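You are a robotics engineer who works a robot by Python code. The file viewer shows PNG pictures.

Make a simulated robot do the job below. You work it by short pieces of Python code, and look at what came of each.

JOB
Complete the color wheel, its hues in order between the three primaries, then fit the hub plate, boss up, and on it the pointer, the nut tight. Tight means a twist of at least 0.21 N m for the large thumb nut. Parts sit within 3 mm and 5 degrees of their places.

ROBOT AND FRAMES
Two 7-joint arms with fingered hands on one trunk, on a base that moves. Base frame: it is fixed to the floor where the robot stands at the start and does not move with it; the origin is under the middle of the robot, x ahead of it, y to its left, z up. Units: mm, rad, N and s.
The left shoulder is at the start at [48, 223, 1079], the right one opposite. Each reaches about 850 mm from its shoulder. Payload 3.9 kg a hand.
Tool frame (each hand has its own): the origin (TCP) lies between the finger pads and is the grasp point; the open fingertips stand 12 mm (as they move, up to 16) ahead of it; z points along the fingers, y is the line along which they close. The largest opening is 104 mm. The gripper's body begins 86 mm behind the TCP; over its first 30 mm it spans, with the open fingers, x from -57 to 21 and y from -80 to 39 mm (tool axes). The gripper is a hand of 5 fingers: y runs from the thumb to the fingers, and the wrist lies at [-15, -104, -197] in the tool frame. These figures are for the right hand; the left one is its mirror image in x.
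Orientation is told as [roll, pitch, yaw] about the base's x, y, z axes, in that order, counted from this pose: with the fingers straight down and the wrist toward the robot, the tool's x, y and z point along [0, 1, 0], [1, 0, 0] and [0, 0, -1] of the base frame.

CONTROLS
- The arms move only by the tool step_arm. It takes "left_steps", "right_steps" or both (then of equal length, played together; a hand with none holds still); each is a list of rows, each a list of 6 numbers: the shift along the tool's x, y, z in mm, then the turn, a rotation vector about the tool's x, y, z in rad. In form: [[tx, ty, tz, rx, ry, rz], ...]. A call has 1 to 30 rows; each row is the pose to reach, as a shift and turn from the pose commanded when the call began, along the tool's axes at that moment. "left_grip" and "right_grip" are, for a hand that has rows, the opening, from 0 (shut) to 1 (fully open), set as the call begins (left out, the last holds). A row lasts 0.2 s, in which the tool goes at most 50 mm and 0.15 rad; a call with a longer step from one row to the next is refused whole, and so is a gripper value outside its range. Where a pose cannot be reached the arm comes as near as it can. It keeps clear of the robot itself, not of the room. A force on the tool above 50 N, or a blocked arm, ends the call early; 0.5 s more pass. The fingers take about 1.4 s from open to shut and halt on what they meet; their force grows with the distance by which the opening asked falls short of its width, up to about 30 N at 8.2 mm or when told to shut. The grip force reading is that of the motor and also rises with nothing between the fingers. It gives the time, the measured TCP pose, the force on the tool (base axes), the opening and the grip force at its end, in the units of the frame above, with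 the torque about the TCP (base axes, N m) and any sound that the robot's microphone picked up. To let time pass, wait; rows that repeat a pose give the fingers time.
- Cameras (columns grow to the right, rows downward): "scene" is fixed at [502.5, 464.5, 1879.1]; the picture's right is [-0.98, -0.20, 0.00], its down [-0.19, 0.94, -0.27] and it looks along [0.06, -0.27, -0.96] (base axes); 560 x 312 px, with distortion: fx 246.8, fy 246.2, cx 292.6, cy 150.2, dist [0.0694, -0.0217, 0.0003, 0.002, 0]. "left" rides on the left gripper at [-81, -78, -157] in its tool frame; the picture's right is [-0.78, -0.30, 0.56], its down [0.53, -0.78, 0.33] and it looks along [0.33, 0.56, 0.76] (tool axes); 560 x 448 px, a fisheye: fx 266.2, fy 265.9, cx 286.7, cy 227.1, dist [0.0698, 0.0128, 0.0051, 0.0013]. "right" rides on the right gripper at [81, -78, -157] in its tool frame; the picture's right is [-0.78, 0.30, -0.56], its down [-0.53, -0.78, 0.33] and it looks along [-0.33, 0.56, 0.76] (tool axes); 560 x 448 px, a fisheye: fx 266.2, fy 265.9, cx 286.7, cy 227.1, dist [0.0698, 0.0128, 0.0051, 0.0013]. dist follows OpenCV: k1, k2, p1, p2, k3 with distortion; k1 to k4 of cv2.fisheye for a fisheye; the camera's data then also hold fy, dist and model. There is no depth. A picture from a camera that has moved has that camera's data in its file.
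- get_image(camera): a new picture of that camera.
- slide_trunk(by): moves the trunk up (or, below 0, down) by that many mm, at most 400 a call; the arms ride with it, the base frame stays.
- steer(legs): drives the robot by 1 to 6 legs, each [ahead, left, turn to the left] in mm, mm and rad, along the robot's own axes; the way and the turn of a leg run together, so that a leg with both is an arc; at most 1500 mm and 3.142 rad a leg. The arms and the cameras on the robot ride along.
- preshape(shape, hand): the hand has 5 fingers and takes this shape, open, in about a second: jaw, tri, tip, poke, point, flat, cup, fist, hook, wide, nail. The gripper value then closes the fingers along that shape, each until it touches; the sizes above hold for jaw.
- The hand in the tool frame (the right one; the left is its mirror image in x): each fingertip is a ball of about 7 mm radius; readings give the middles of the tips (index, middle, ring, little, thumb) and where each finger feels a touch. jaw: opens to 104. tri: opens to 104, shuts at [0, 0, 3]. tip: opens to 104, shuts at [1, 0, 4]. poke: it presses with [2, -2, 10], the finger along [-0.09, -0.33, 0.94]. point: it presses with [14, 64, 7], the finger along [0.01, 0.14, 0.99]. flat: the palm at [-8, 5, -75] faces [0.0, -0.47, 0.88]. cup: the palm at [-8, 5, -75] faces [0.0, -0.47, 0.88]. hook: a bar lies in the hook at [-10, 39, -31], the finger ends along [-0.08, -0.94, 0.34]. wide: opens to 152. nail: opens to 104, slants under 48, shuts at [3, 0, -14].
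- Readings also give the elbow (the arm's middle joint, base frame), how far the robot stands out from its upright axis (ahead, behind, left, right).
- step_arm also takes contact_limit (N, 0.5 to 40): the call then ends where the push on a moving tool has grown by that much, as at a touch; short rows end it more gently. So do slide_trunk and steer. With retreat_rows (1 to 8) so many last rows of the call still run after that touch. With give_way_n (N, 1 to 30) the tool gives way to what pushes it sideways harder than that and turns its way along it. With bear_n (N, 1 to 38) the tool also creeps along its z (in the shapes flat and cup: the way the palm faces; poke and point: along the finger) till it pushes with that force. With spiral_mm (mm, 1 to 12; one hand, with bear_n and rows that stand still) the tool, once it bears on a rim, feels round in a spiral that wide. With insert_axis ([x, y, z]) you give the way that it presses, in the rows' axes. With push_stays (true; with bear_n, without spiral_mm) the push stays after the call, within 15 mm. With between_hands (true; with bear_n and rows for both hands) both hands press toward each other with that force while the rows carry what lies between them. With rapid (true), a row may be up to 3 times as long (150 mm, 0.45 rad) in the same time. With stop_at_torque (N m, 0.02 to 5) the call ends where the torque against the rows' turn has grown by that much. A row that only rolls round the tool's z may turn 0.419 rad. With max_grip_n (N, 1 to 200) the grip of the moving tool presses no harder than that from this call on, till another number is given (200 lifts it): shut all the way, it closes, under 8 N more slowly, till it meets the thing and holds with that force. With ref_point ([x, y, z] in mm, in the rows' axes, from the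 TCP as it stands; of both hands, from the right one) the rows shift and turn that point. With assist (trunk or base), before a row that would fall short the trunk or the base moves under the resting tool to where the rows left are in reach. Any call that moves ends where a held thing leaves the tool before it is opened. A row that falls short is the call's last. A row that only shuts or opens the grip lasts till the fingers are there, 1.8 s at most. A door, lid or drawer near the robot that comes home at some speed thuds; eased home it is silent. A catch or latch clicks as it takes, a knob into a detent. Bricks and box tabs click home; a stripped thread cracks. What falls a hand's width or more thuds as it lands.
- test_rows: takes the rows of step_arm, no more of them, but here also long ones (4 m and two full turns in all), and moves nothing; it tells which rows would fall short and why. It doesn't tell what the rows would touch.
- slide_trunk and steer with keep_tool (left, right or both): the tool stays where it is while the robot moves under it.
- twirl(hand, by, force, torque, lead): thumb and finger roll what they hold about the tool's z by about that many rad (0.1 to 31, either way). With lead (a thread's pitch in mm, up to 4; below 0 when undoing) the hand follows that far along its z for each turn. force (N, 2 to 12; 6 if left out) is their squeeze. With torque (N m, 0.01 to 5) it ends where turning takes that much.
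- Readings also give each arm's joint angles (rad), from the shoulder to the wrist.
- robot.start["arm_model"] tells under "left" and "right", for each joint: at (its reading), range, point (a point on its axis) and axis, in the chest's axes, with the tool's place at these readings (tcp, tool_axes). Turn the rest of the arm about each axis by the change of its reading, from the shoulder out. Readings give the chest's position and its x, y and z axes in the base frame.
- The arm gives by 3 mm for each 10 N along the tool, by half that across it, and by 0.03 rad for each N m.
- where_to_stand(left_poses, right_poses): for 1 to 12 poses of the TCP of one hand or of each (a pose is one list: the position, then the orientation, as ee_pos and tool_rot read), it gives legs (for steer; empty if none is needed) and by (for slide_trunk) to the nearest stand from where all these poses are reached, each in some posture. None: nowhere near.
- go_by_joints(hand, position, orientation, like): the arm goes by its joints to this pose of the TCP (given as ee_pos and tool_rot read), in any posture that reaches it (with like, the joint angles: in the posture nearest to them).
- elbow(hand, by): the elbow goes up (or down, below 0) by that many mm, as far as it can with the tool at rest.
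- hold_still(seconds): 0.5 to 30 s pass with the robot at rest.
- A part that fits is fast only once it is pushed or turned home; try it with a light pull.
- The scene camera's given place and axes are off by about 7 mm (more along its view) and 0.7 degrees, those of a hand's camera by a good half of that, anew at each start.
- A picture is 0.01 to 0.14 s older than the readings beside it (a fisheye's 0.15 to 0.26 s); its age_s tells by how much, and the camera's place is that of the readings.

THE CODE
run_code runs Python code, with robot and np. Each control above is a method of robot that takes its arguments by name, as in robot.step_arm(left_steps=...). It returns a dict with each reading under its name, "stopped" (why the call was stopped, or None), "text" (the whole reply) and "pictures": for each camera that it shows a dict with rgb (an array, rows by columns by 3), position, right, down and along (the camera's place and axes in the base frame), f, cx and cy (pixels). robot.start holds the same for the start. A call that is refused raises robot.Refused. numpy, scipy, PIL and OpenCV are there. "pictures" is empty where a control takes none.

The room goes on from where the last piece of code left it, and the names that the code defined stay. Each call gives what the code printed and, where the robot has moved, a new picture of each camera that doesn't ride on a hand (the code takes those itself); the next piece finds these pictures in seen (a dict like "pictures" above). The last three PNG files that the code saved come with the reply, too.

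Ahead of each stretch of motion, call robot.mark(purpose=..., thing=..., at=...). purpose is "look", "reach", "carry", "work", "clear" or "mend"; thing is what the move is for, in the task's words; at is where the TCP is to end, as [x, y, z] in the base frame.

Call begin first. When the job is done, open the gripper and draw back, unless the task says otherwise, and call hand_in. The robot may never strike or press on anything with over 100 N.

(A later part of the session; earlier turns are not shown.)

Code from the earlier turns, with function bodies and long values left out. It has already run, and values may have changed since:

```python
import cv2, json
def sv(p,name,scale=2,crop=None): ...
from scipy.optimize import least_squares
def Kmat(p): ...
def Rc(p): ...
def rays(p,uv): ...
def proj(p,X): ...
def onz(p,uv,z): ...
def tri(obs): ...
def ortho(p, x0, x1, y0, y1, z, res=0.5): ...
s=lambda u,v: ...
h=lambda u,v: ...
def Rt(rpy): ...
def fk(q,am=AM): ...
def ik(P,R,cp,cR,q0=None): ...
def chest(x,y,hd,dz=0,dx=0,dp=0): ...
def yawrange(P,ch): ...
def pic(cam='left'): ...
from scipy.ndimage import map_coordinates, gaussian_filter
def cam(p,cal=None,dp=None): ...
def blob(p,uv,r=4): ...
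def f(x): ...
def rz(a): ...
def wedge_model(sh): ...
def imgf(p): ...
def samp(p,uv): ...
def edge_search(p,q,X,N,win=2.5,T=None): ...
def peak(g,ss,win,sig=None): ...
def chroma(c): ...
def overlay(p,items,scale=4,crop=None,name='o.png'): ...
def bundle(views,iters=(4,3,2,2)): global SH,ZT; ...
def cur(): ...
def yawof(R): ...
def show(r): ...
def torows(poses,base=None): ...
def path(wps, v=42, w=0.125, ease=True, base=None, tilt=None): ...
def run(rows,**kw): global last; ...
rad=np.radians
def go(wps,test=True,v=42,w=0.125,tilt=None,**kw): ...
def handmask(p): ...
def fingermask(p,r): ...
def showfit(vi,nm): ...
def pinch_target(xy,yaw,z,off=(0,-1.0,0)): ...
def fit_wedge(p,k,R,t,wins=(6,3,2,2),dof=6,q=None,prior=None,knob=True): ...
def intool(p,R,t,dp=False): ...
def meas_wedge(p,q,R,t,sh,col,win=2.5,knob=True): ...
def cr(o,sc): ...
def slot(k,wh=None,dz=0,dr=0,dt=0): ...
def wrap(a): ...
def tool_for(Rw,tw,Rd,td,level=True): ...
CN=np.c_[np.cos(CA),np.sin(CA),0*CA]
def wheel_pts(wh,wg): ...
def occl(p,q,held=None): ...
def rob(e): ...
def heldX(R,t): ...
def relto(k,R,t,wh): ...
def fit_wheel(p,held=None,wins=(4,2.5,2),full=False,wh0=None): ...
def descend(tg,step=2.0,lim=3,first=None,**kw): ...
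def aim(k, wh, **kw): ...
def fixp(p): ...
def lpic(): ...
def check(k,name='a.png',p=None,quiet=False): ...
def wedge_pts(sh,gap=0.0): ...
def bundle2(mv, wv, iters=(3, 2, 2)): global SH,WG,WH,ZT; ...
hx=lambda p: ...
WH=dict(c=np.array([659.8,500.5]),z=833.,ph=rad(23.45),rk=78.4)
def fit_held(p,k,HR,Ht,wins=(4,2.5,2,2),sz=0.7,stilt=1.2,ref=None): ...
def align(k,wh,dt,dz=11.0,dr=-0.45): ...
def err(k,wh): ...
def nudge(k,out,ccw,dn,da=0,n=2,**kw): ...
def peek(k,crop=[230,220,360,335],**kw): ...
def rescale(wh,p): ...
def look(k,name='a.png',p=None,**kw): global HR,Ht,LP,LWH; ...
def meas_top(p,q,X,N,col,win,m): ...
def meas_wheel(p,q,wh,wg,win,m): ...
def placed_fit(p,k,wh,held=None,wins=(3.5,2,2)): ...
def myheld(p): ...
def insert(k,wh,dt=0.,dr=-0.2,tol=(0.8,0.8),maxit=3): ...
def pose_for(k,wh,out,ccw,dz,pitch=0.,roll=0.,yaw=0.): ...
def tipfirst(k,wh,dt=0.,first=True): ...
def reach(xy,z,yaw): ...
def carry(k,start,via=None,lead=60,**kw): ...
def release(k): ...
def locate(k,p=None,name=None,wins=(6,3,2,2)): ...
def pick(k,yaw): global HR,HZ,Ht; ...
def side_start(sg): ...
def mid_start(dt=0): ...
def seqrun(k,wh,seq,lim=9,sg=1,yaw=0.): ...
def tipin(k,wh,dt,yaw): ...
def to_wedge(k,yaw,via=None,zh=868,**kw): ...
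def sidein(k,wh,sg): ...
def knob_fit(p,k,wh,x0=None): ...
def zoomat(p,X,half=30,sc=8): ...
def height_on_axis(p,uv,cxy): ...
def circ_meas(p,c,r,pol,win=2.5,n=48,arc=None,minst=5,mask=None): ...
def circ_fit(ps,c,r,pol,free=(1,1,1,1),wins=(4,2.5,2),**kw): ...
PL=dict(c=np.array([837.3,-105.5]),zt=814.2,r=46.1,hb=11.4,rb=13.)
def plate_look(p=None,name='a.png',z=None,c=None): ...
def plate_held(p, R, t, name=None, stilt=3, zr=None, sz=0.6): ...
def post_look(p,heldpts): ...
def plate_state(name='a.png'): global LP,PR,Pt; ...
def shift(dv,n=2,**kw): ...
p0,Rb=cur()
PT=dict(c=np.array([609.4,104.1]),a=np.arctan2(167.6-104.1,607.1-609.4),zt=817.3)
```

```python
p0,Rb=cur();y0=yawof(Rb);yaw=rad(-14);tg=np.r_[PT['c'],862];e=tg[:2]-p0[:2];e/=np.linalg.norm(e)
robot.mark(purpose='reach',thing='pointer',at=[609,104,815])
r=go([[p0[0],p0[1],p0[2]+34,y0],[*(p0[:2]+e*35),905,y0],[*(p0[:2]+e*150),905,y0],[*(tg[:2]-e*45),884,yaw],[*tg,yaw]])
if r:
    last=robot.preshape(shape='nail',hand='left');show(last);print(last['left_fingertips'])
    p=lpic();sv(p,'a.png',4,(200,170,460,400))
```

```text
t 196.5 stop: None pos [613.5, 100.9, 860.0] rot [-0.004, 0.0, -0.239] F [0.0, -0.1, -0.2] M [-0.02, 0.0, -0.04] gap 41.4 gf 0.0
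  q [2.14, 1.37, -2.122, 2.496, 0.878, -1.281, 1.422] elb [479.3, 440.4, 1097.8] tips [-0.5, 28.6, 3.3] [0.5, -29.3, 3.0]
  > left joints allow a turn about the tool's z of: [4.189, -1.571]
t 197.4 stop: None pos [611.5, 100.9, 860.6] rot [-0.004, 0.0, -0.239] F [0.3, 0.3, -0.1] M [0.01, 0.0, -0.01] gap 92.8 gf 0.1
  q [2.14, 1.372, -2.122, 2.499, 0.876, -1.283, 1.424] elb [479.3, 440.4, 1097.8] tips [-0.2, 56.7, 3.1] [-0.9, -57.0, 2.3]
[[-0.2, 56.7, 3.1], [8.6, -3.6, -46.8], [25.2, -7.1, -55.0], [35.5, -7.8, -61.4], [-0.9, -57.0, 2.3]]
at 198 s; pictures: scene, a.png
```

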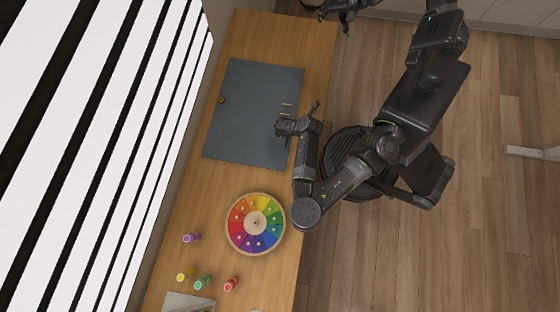

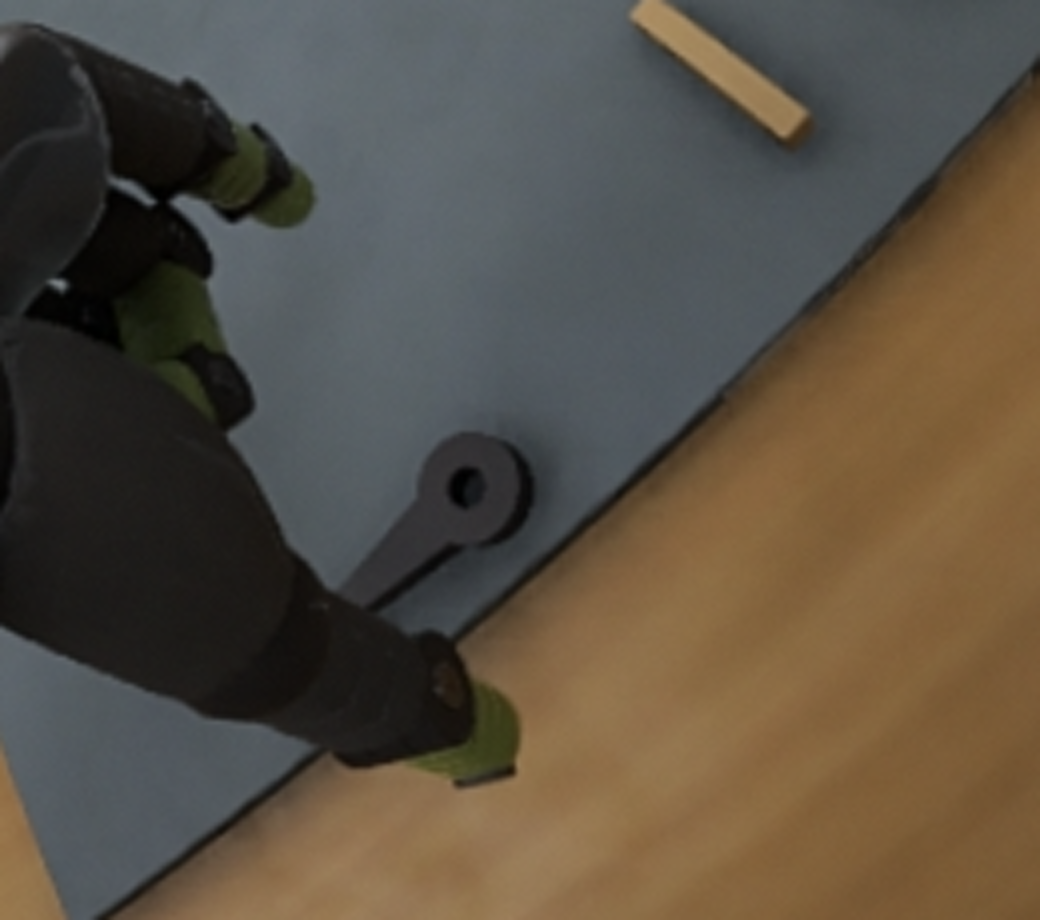

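```python
def ptr_look(p,c,z=None,name='a.png',crop=[240,215,370,345]):
    z=PT['zt']-0.35*(p['raw'][0][2]-p['position'][2]) if z is None else z
    x,n,rms=circ_fit([p],[*c,z],12,-1,free=(1,1,0,0),wins=(6,3,2),arc=(-1,0.),minst=4)
    x2,n2,rms2=circ_fit([p],x[:3],4.5,0,free=(1,1,0,0),wins=(2,1.5),n=24,minst=3)
    print('ptr head',x.round(1),n,rms,'hole',x2.round(1),n2,rms2,'in tool',(Rt(p['rpy']).T@(x[:3]-p['tcp'])).round(1))
    q=cam(p);overlay(p,[(proj(q,x[:3]+CN[::3]*12),(255,0,0)),(proj(q,x[:3]+CN[::8]*4.5),(0,255,0))],8,crop=crop,name=name);return x[:3]
X=ptr_look(p,onz(cam(p),[cr((200,170),4)(467,487)],PT['zt'])[0][:2],name='b.png')
yaw=rad(-25);tg=X-Rt([0,0,yaw])@np.array([-2.,0,17])
go([[*tg,yaw]],v=9,left_grip=0.32)
p=lpic();X=ptr_look(p,X[:2]);print(last['left_fingertips'])
```

```text
ptr head [608.5 103.3 817.6  12. ] 17 0.44 hole [608.5 103.1 817.6   4.5] 24 0.51 in tool [ 1.8 -3.5 43. ]
t 199.0 stop: None pos [608.1, 108.9, 831.9] rot [0.007, 0.002, -0.438] F [0.9, 0.6, -0.3] M [-0.02, 0.03, 0.01] gap 36.8 gf 1.9
  q [2.075, 1.468, -2.166, 2.475, 0.813, -1.098, 1.18] elb [455.4, 455.6, 1083.9] tips [-1.4, 23.2, -13.1] [-1.0, -27.2, -15.1]
  > left joints allow a turn about the tool's z of: [4.014, -1.745]
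ptr head [607.5 104.6 817.1  12. ] 19 0.41 hole [607.7 104.5 817.1   4.5] 24 0.57 in tool [-4.3  1.3 14.8]
[[-1.4, 23.2, -13.1], [8.5, -3.7, -47.6], [25.2, -7.1, -55.0], [35.5, -7.8, -61.4], [-1.0, -27.2, -15.1]]
at 199 s; pictures: scene, b.png, a.png
```

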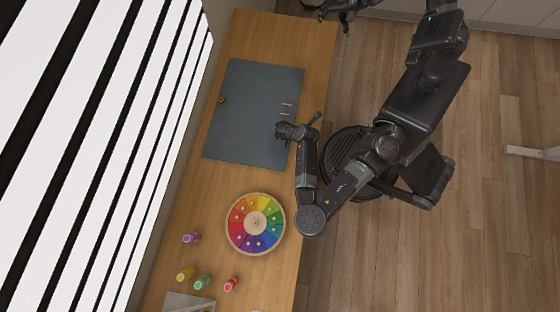

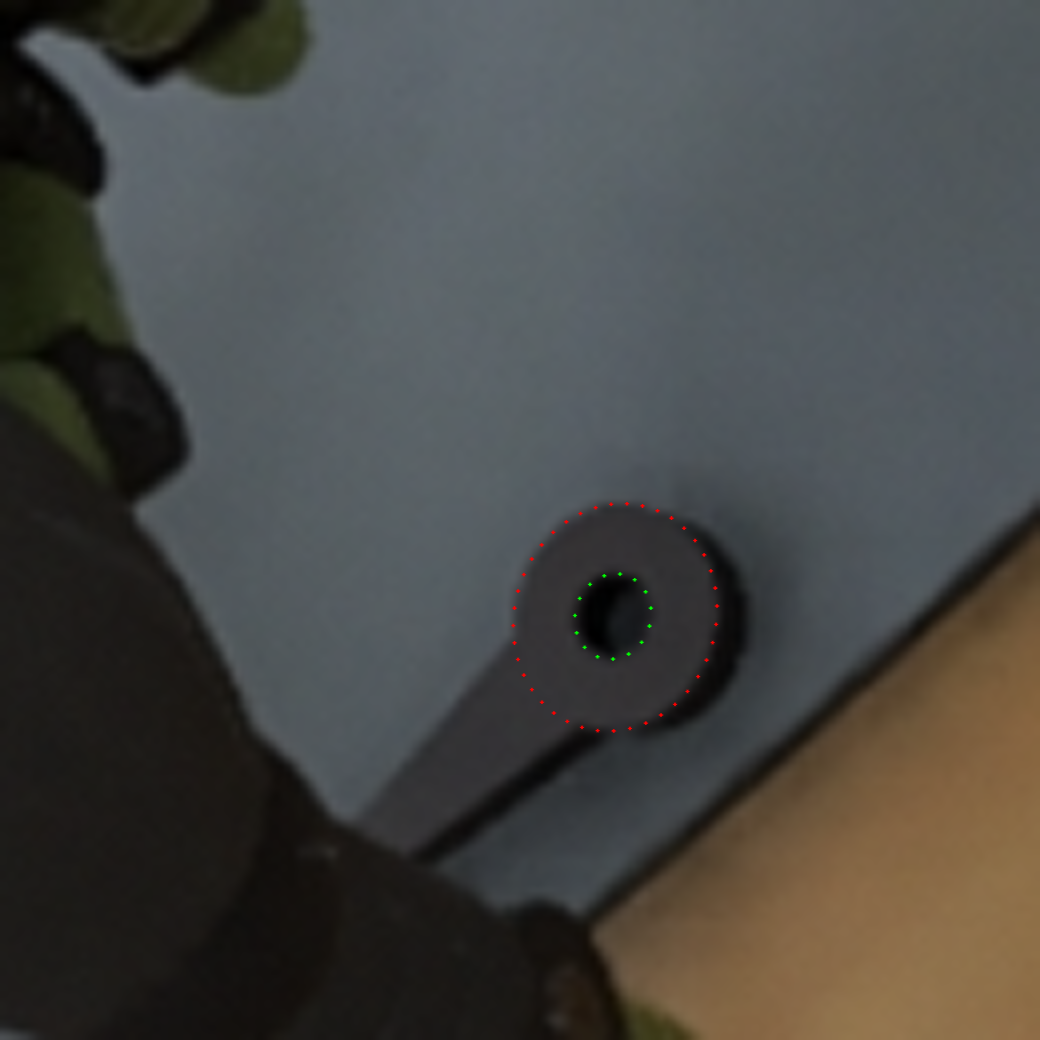

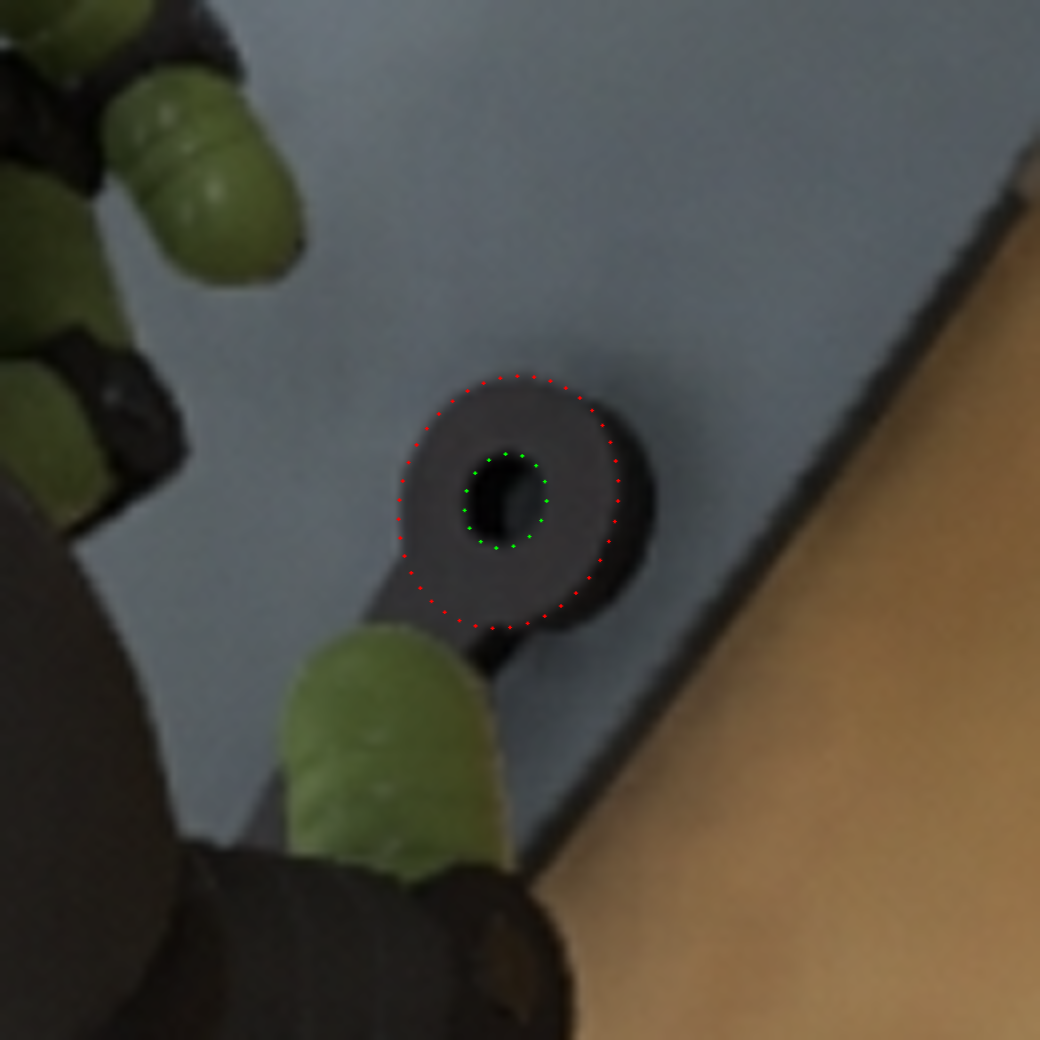

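```python
run([[-1.8,2.6,7,0,0,0],[-2.6,3.8,14,0,0,0],[-2.6,3.8,20,0,0,0],[-2.6,3.8,22.5,0,0,0]],left_grip=0.30)
p=lpic();p['mask']=handmask(p);X=ptr_look(p,X[:2],name='b.png',crop=[220,205,350,335]);print(last['left_fingertips'])
```

```text
t 200.2 stop: None pos [612.1, 105.4, 810.8] rot [0.006, 0.0, -0.437] F [0.5, 0.3, -0.1] M [0.0, 0.0, -0.01] gap 31.2 gf 0.0
  q [1.976, 1.44, -2.143, 2.45, 0.733, -1.063, 1.229] elb [463.4, 450.9, 1077.5] tips [-1.8, 22.8, -14.0] [-1.7, -24.5, -14.9]
  > left joints allow a turn about the tool's z of: [4.014, -1.745]
ptr head [607.5 104.  817.1  12. ] 21 0.65 hole [607.7 103.9 817.1   4.5] 24 0.44 in tool [-3.2 -3.5 -6.3]
[[-1.8, 22.8, -14.0], [9.0, -4.1, -46.7], [25.2, -7.1, -55.0], [35.5, -7.8, -61.4], [-1.7, -24.5, -14.9]]
at 200 s; pictures: scene, b.png
```

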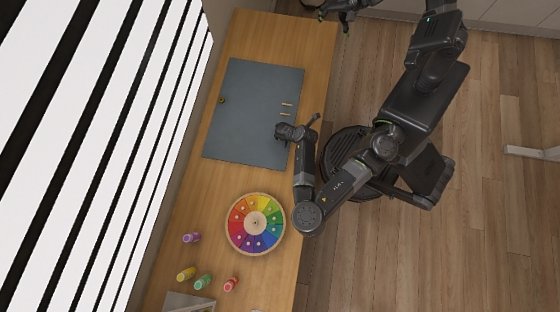

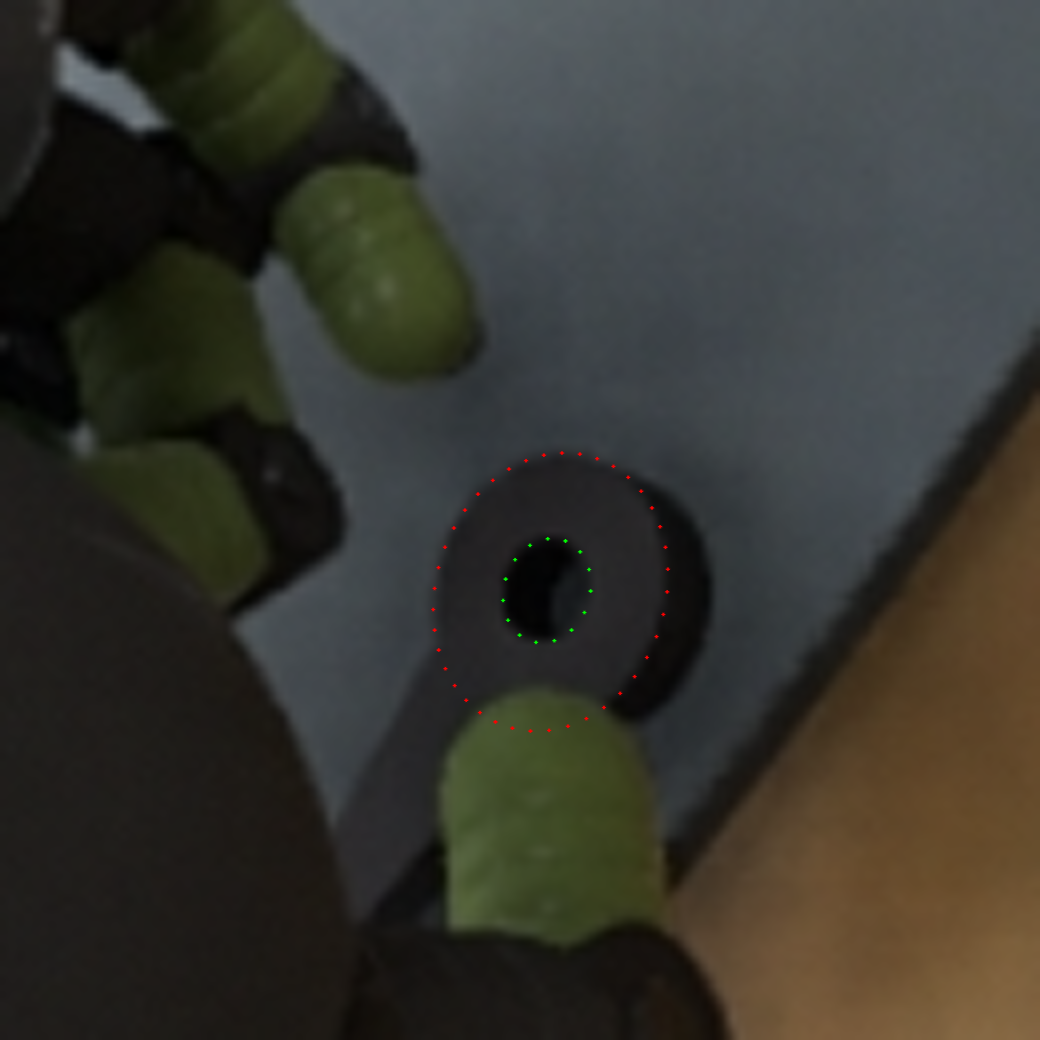

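```python
run([[-1.0,-0.8,0,0,0,0]]*5,bear_n=3)
p=lpic();p['mask']=handmask(p);X=ptr_look(p,X[:2],name='b.png',crop=[220,205,350,335]);print(last['left_fingertips'])
```

```text
t 201.6 stop: None pos [612.0, 103.5, 805.2] rot [0.006, 0.0, -0.437] F [-0.7, -0.8, -0.5] M [-0.03, 0.02, 0.0] gap 31.2 gf 0.0
  q [1.957, 1.433, -2.152, 2.449, 0.702, -1.056, 1.25] elb [464.1, 446.6, 1080.7] tips [-1.8, 22.8, -14.0] [-1.7, -24.5, -14.9]
  > left_mean force: [0.02, 0.18, 0.09]
  > left joints allow a turn about the tool's z of: [4.014, -1.745]
ptr head [609.2 102.7 817.1  12. ] 18 0.25 hole [609.4 102.8 817.1   4.5] 24 0.54 in tool [ -1.9  -2.2 -11.9]
[[-1.8, 22.8, -14.0], [9.0, -4.1, -46.7], [25.2, -7.1, -55.0], [35.5, -7.8, -61.4], [-1.7, -24.5, -14.9]]
at 202 s; pictures: scene, b.png
```

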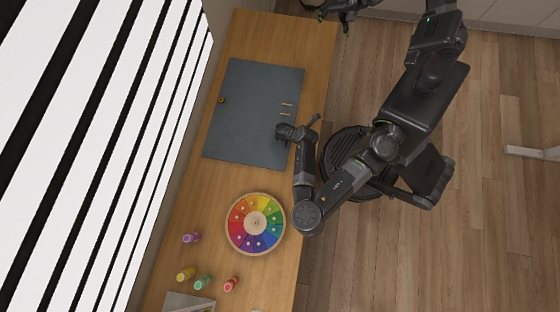

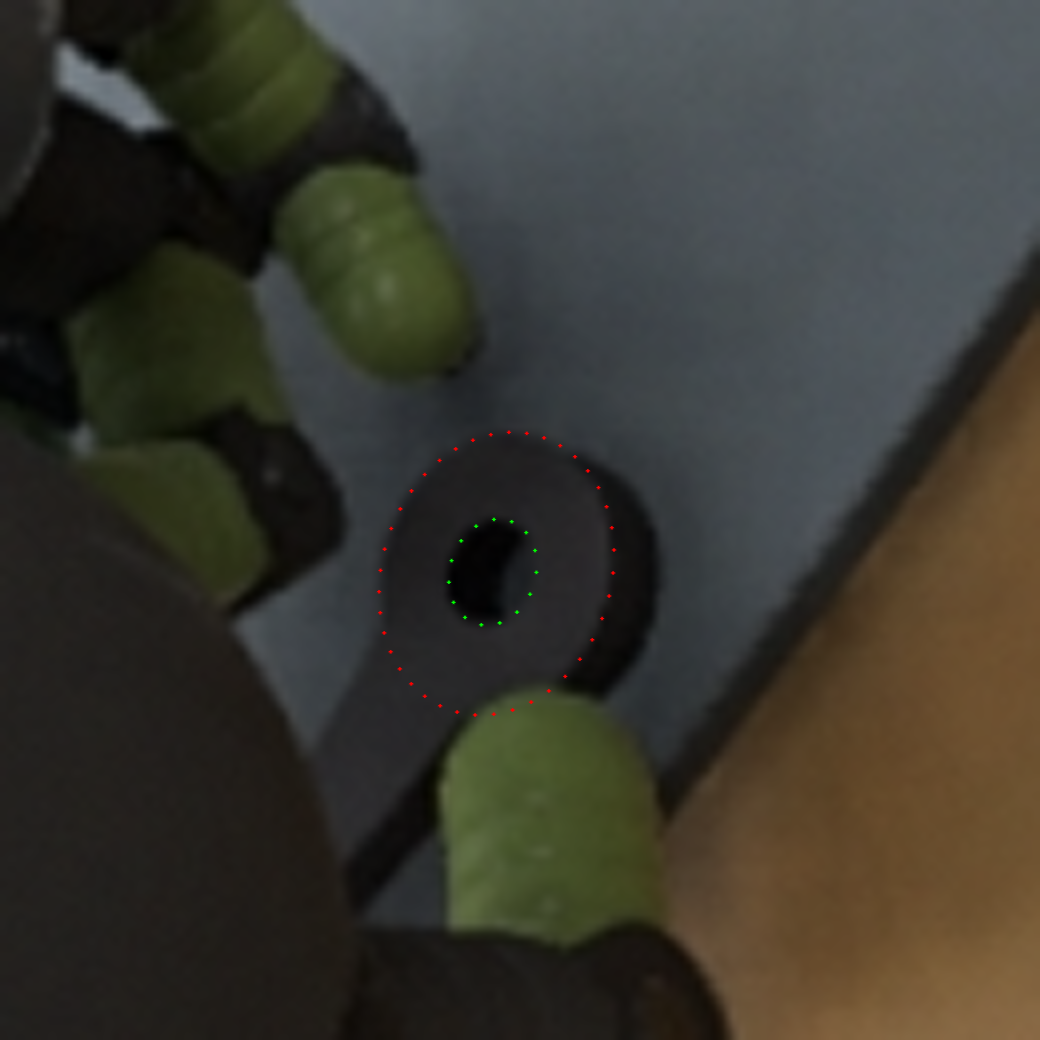

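```python
run([[0,0,0,0,0,0]]*5,bear_n=3)
p=lpic();p['mask']=handmask(p);X=ptr_look(p,X[:2],name='b.png',crop=[220,205,350,335]);print(last['left_fingertips'])
```

```text
t 202.9 stop: None pos [610.7, 105.6, 801.3] rot [0.006, -0.001, -0.437] F [0.9, -0.4, 2.1] M [-0.05, 0.0, -0.02] gap 31.6 gf 0.0
  q [1.944, 1.429, -2.155, 2.445, 0.682, -1.047, 1.262] elb [467.0, 444.3, 1078.9] tips [-1.8, 22.8, -14.0] [-1.7, -24.5, -14.9]
  > left_mean force: [0.27, -0.03, 0.82]
  > left_touch: [[-6.5, 18.8, -7.1], -, -, -, -]
  > left joints allow a turn about the tool's z of: [4.014, -1.745]
ptr head [608.2 105.1 817.4  12. ] 17 0.49 hole [608.3 104.9 817.4   4.5] 24 0.55 in tool [ -1.4  -2.  -16.1]
[[-1.8, 22.8, -14.0], [9.0, -4.1, -46.7], [25.2, -7.1, -55.0], [35.5, -7.8, -61.4], [-1.7, -24.5, -14.9]]
at 203 s; pictures: scene, b.png
```

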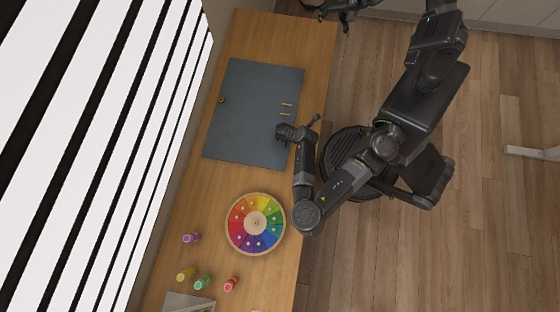

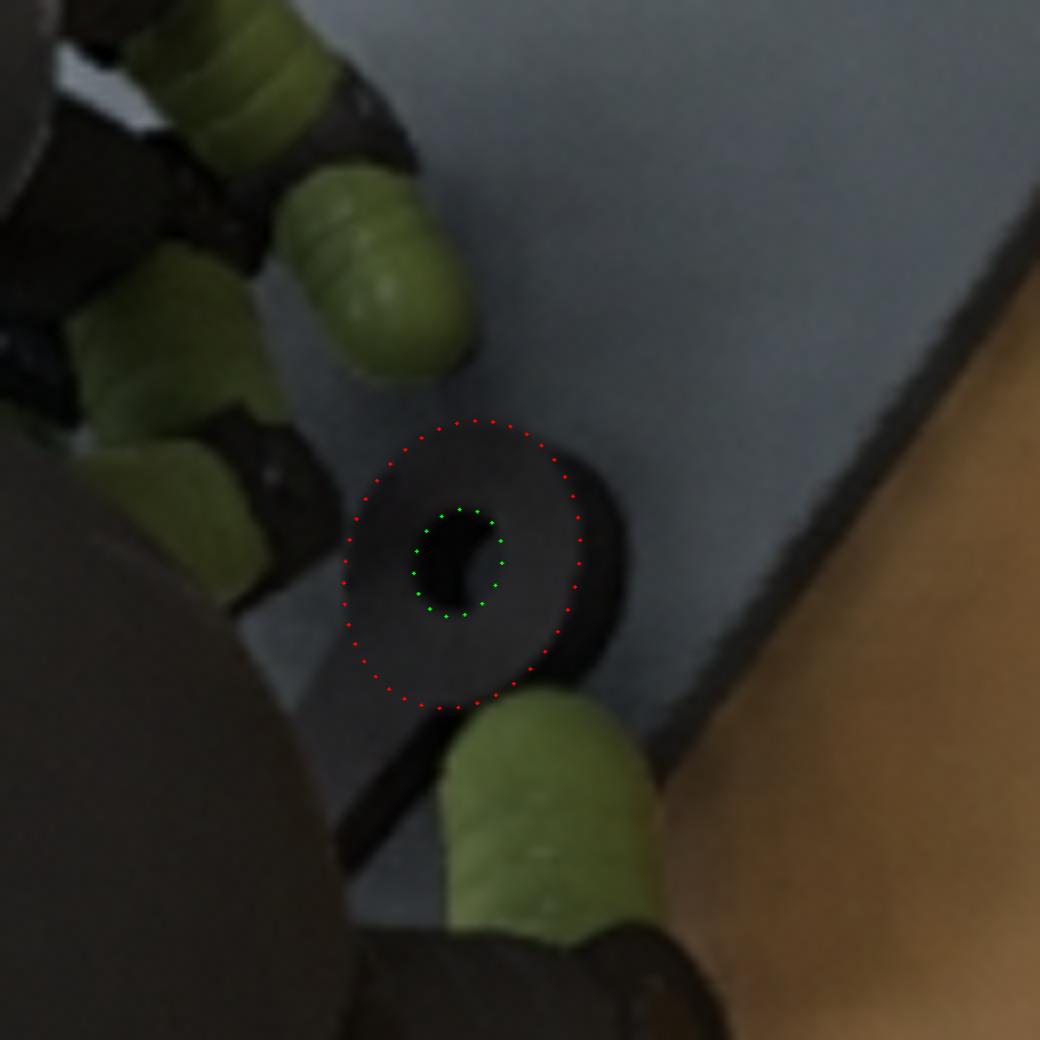

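```python
run([[0,0,0,0,0,0]]*4,bear_n=3,left_grip=0.0,max_grip_n=5)
p=lpic();p['mask']=handmask(p);sv(p,'b.png',8,(220,205,350,335));print(last['left_fingertips'])
```

```text
t 204.7 stop: None pos [612.0, 105.8, 801.4] rot [0.006, 0.0, -0.437] F [-0.1, 0.5, 3.4] M [0.0, 0.0, 0.0] gap 18.5 gf 4.9
  q [1.943, 1.429, -2.155, 2.443, 0.684, -1.047, 1.26] elb [467.0, 444.3, 1078.9] tips [-3.1, 15.9, -13.9] [-1.8, -18.3, -14.9]
  > left_mean force: [0.66, -0.1, 3.18]
  > left_touch: [[-4.3, 13.0, -11.2], -, -, -, [-1.3, -11.3, -12.6]]
  > left joints allow a turn about the tool's z of: [4.014, -1.745]
[[-3.1, 15.9, -13.9], [8.7, -4.2, -55.6], [24.7, -6.0, -62.8], [36.0, -7.0, -68.1], [-1.8, -18.3, -14.9]]
at 205 s; pictures: scene, b.png
```

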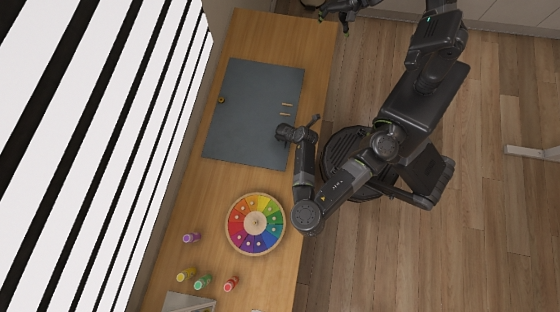

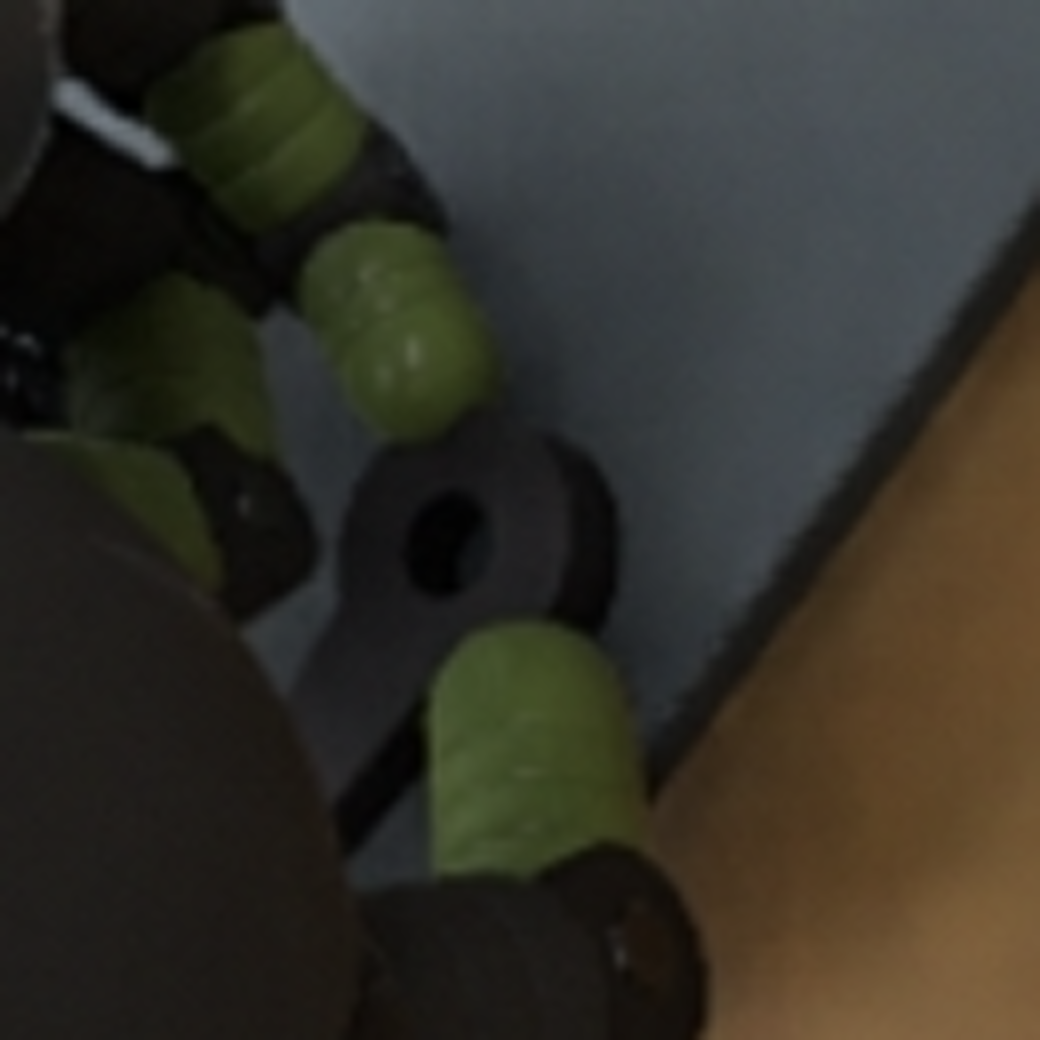

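```python
robot.mark(purpose='carry',thing='pointer',at=[661,499,842])
run([[0,0,-z,0,0,0] for z in (6,14,22,32)])
p=lpic();p['mask']=handmask(p);sv(p,'b.png',8,(220,205,350,335));sv(p,'a.png')
```

```text
t 206.0 stop: None pos [611.6, 105.2, 831.8] rot [0.008, 0.001, -0.435] F [0.0, 0.3, 0.7] M [0.03, 0.01, -0.04] gap 17.7 gf 5.3
  q [2.007, 1.452, -2.086, 2.468, 0.82, -1.107, 1.185] elb [459.7, 453.3, 1081.4] tips [-3.1, 15.9, -13.9] [-1.8, -18.3, -14.9]
  > left_touch: [[-2.1, 10.8, -13.2], -, -, -, [-1.2, -12.2, -14.1]]
  > left joints allow a turn about the tool's z of: [4.014, -1.745]
at 206 s; pictures: scene, b.png, a.png
```

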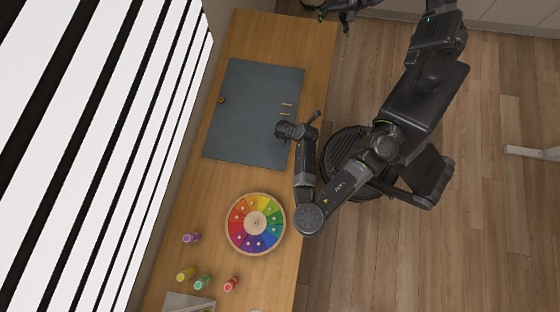

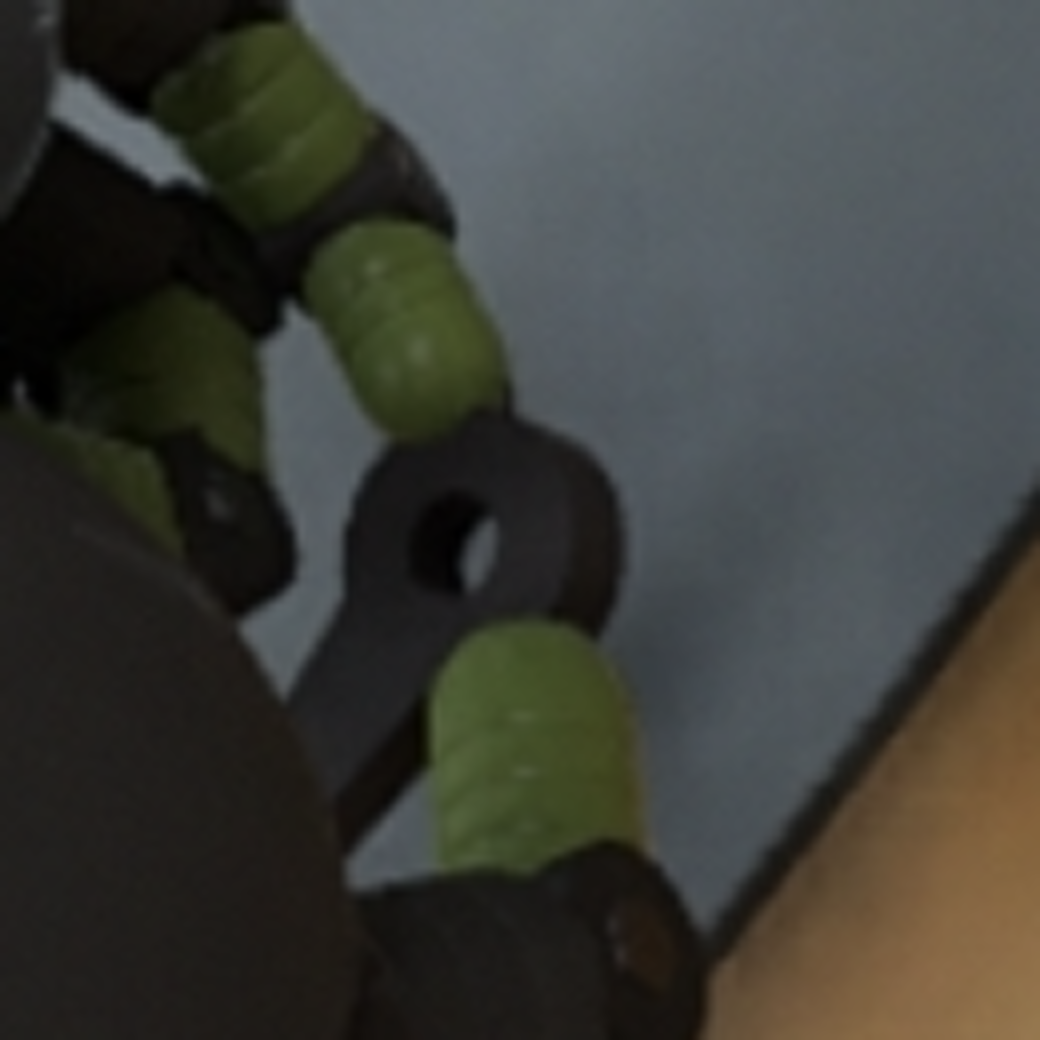

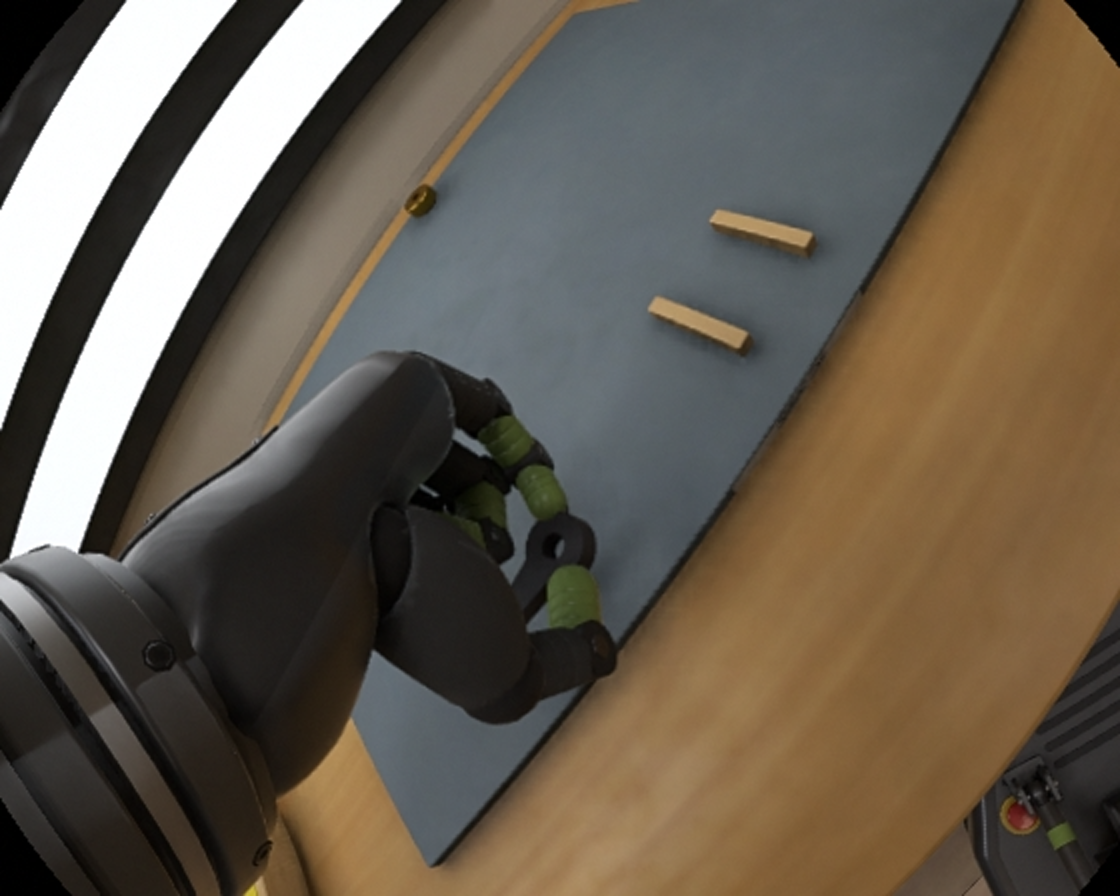

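```python
def ptr_held(p,t0,z=None,name=None):
    Rr=Rt(p['rpy']);q=cam(p);t=np.array(t0,float)
    if z is not None: t[2]=z
    A=np.linspace(0,2*np.pi,32,endpoint=False);N=np.c_[np.cos(A),np.sin(A),0*A]
    for win in (3,2,1.5):
        u,nn,ss,pr=edge_search(p,q,(t+N*4.5)@Rr.T+p['tcp'],N@Rr.T,win,np.cross(Rr[:,2],N@Rr.T))
        g=np.abs(gaussian_filter(pr.mean(2),(0,1.3),order=(0,1))*4*1.7);off,i,st=peak(g,ss,win,win*.7);ok=(st>4)&(np.abs(off)<win);U=u+nn*off[:,None]
        f=lambda x:rob(np.sum((proj(q,(np.r_[x,t[2]]+N[ok]*4.5)@Rr.T+p['tcp'])-U[ok])*nn[ok],1)/.4)
        sol=least_squares(f,t[:2]);t[:2]=sol.x
    print('pointer hole in tool',t.round(2),ok.sum(),np.sqrt(np.mean(sol.fun**2)).round(2));return t
for z in (-12,-14.5,-17):
    q=cam(p);Rr=Rt(p['rpy']);d=Rr.T@rays(q,[276.4,272.4])[0];o=Rr.T@(q['position']-p['tcp']);t=o+d*(z-o[2])/d[2];t=ptr_held(p,t)
    if z==-14.5: Qt=t
overlay(p,[(proj(q,(Qt+CN[::4]*12)@Rr.T+p['tcp']),(255,0,0)),(proj(q,(Qt+[0,0,6]+CN[::4]*12)@Rr.T+p['tcp']),(0,0,255)),(proj(q,(Qt+CN[::8]*4.5)@Rr.T+p['tcp']),(0,255,0))],14,crop=[250,245,315,305],name='a.png')
p0,Rb=cur();y0=yawof(Rb);yaw=rad(-33);tg=np.r_[660.3,499.2,869.7+9+6]-Rt([0,0,yaw])@Qt;e=tg[:2]-p0[:2];e/=np.linalg.norm(e)
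go([[*(p0[:2]+e*45),872,y0],[*(tg[:2]-e*150),897,yaw+.04],[*(tg[:2]-e*14),tg[2]+13,yaw],[*tg,yaw]],v=34)
p=lpic();p['mask']=handmask(p);sv(p,'b.png',5,(200,170,420,380))
```

```text
pointer hole in tool [  0.84   1.94 -12.  ] 31 0.54
pointer hole in tool [ -0.59   0.52 -14.5 ] 31 0.55
pointer hole in tool [ -2.02  -0.9  -17.  ] 31 0.62
t 210.2 stop: None pos [663.8, 500.2, 866.9] rot [0.001, 0.001, -0.575] F [-0.6, -0.6, 0.1] M [-0.01, -0.01, 0.01] gap 17.5 gf 4.7
  q [2.238, 2.058, -1.787, 1.484, 1.733, -1.319, -0.744] elb [293.9, 497.5, 1002.3] tips [-3.1, 15.9, -13.9] [-3.4, -17.8, -15.1]
  > left_touch: [[-2.8, 11.4, -13.0], -, -, -, [-1.9, -10.5, -12.5]]
  > left joints allow a turn about the tool's z of: [1.745, -2.618]
at 210 s; pictures: scene, a.png, b.png
```

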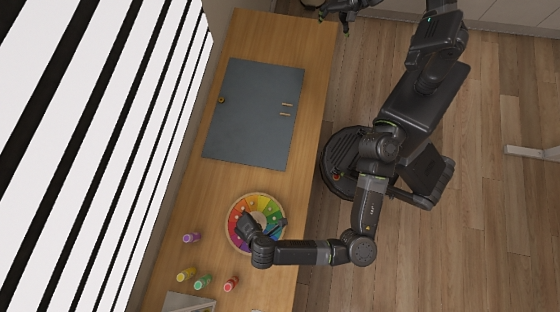

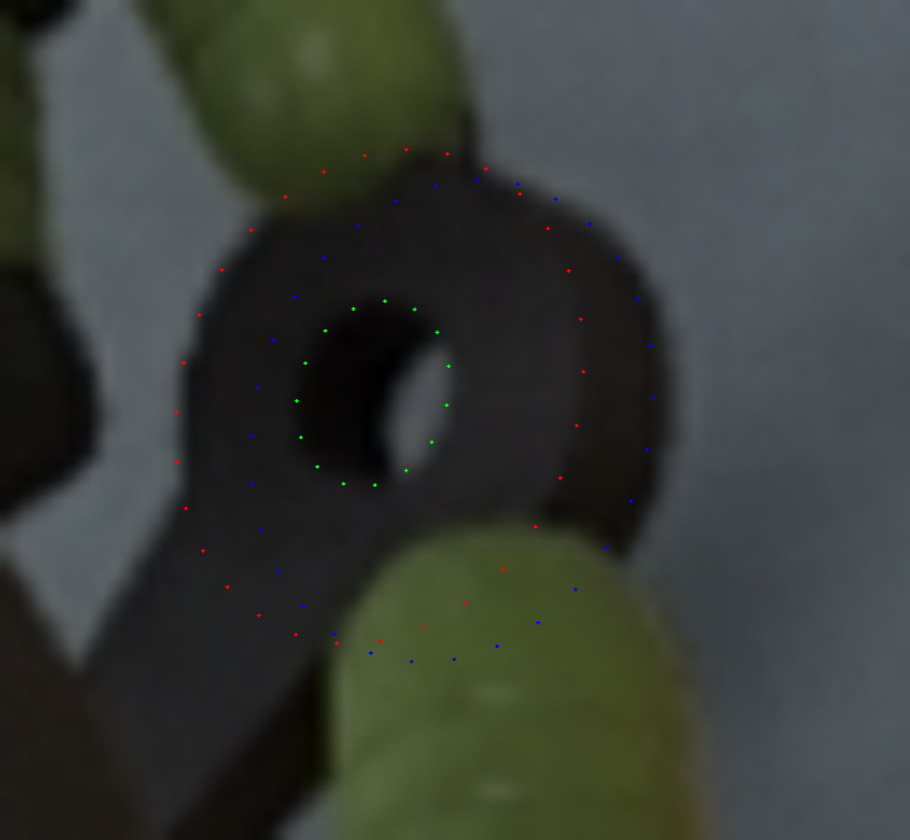

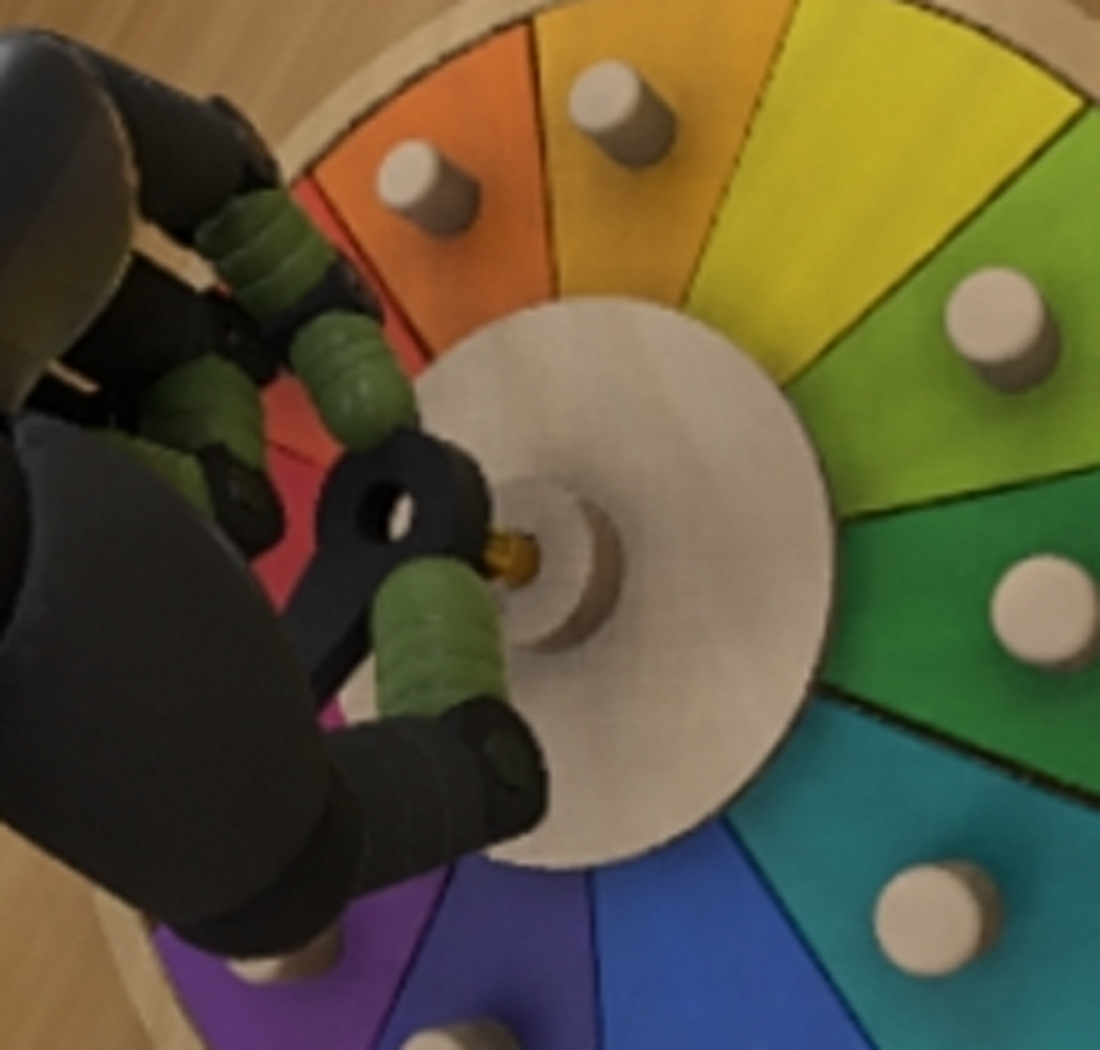

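```python
def npic():
    p=lpic();m=handmask(p)
    cv2.line(m,(235,200),(275,255),1,34);cv2.line(m,(250,330),(298,318),1,40);cv2.line(m,(288,320),(286,285),1,36);cv2.circle(m,(281,272),24,1,-1);cv2.line(m,(281,272),(255,310),1,26);cv2.circle(m,(247,265),16,1,-1)
    p['mask']=m;return p
def axis_look(p):
    wh,iw=post_look(p,np.r_[WH['c'],836]+CN*48)
    x,n,rms=circ_fit([p],[*wh['c'],wh['z']+3.1],PL['r'],1,free=(1,1,0,0),wins=(4,2,2),n=72)
    print('plate centre',x.round(2),n,rms);return wh,x[:3]
def ptr_state(name='a.png'):
    global Qt,LP
    p=npic();LP=p;Qt=ptr_held(p,Qt,z=-14.3);Rr=Rt(p['rpy']);b=p['tcp']+Rr@(Qt+[0,0,7]);wh,x=axis_look(p)
    c=(wh['c']+x[:2])/2;d=b-np.r_[c,wh['z']];print('hole bottom rel. to hub centre',d.round(2))
    q=cam(p);overlay(p,[(proj(q,np.r_[c,wh['z']+36.7]+CN[::8]*4),(255,255,0)),(proj(q,np.r_[c,wh['z']+14.5]+CN[::8]*4),(255,255,255)),(proj(q,np.r_[c,wh['z']+14.5]+CN[::4]*13),(255,255,255)),(proj(q,(Qt+CN[::8]*4.5)@Rr.T+p['tcp']),(0,255,0)),(proj(q,(Qt+[0,0,7]+CN[::8]*4.5)@Rr.T+p['tcp']),(0,128,255))],10,crop=[245,235,345,315],name=name)
    return d
d=ptr_state('b.png')
if np.linalg.norm(d[:2])<8 and d[2]>38:
    shift([*(-d[:2]),min(39.0-d[2],0)],n=2);d=ptr_state()
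```

```text
pointer hole in tool [ -0.76   0.95 -14.3 ] 32 0.47
wheel [662.05 499.47] 833.2 23.41 245 0.87 knob shift [[-0.3, -0.5], [-0.2, -0.7], [-0.5, 0.3], [-0.3, -0.1], [0.1, -0.4], [-0.1, -0.3]]
plate centre [663.37 499.3  835.61  46.1 ] 45 0.69
hole bottom rel. to hub centre [ 1.48 -0.35 41.69]
t 211.0 stop: None pos [659.1, 499.7, 867.4] rot [0.001, 0.001, -0.575] F [-0.6, -0.1, -0.4] M [0.0, -0.01, 0.03] gap 17.5 gf 4.7
  q [2.234, 2.07, -1.785, 1.494, 1.731, -1.319, -0.747] elb [289.7, 498.5, 1001.4] tips [-3.1, 15.9, -13.9] [-3.4, -17.8, -15.1]
  > left_touch: [[-3.5, 11.2, -12.7], -, -, -, [-1.9, -11.2, -11.8]]
  > left joints allow a turn about the tool's z of: [1.745, -2.618]
pointer hole in tool [ -0.74   0.91 -14.3 ] 32 0.43
wheel [660.78 499.24] 834.8 23.41 251 0.88 knob shift [[-0.1, -0.5], [0.0, -0.5], [-0.4, 0.1], [-0.4, -0.1], [0.2, -0.4], [-0.2, -0.3]]
plate centre [662.05 498.92 836.31  46.1 ] 44 0.85
hole bottom rel. to hub centre [-1.95 -0.5  41.49]
at 211 s; pictures: scene, b.png, a.png
```

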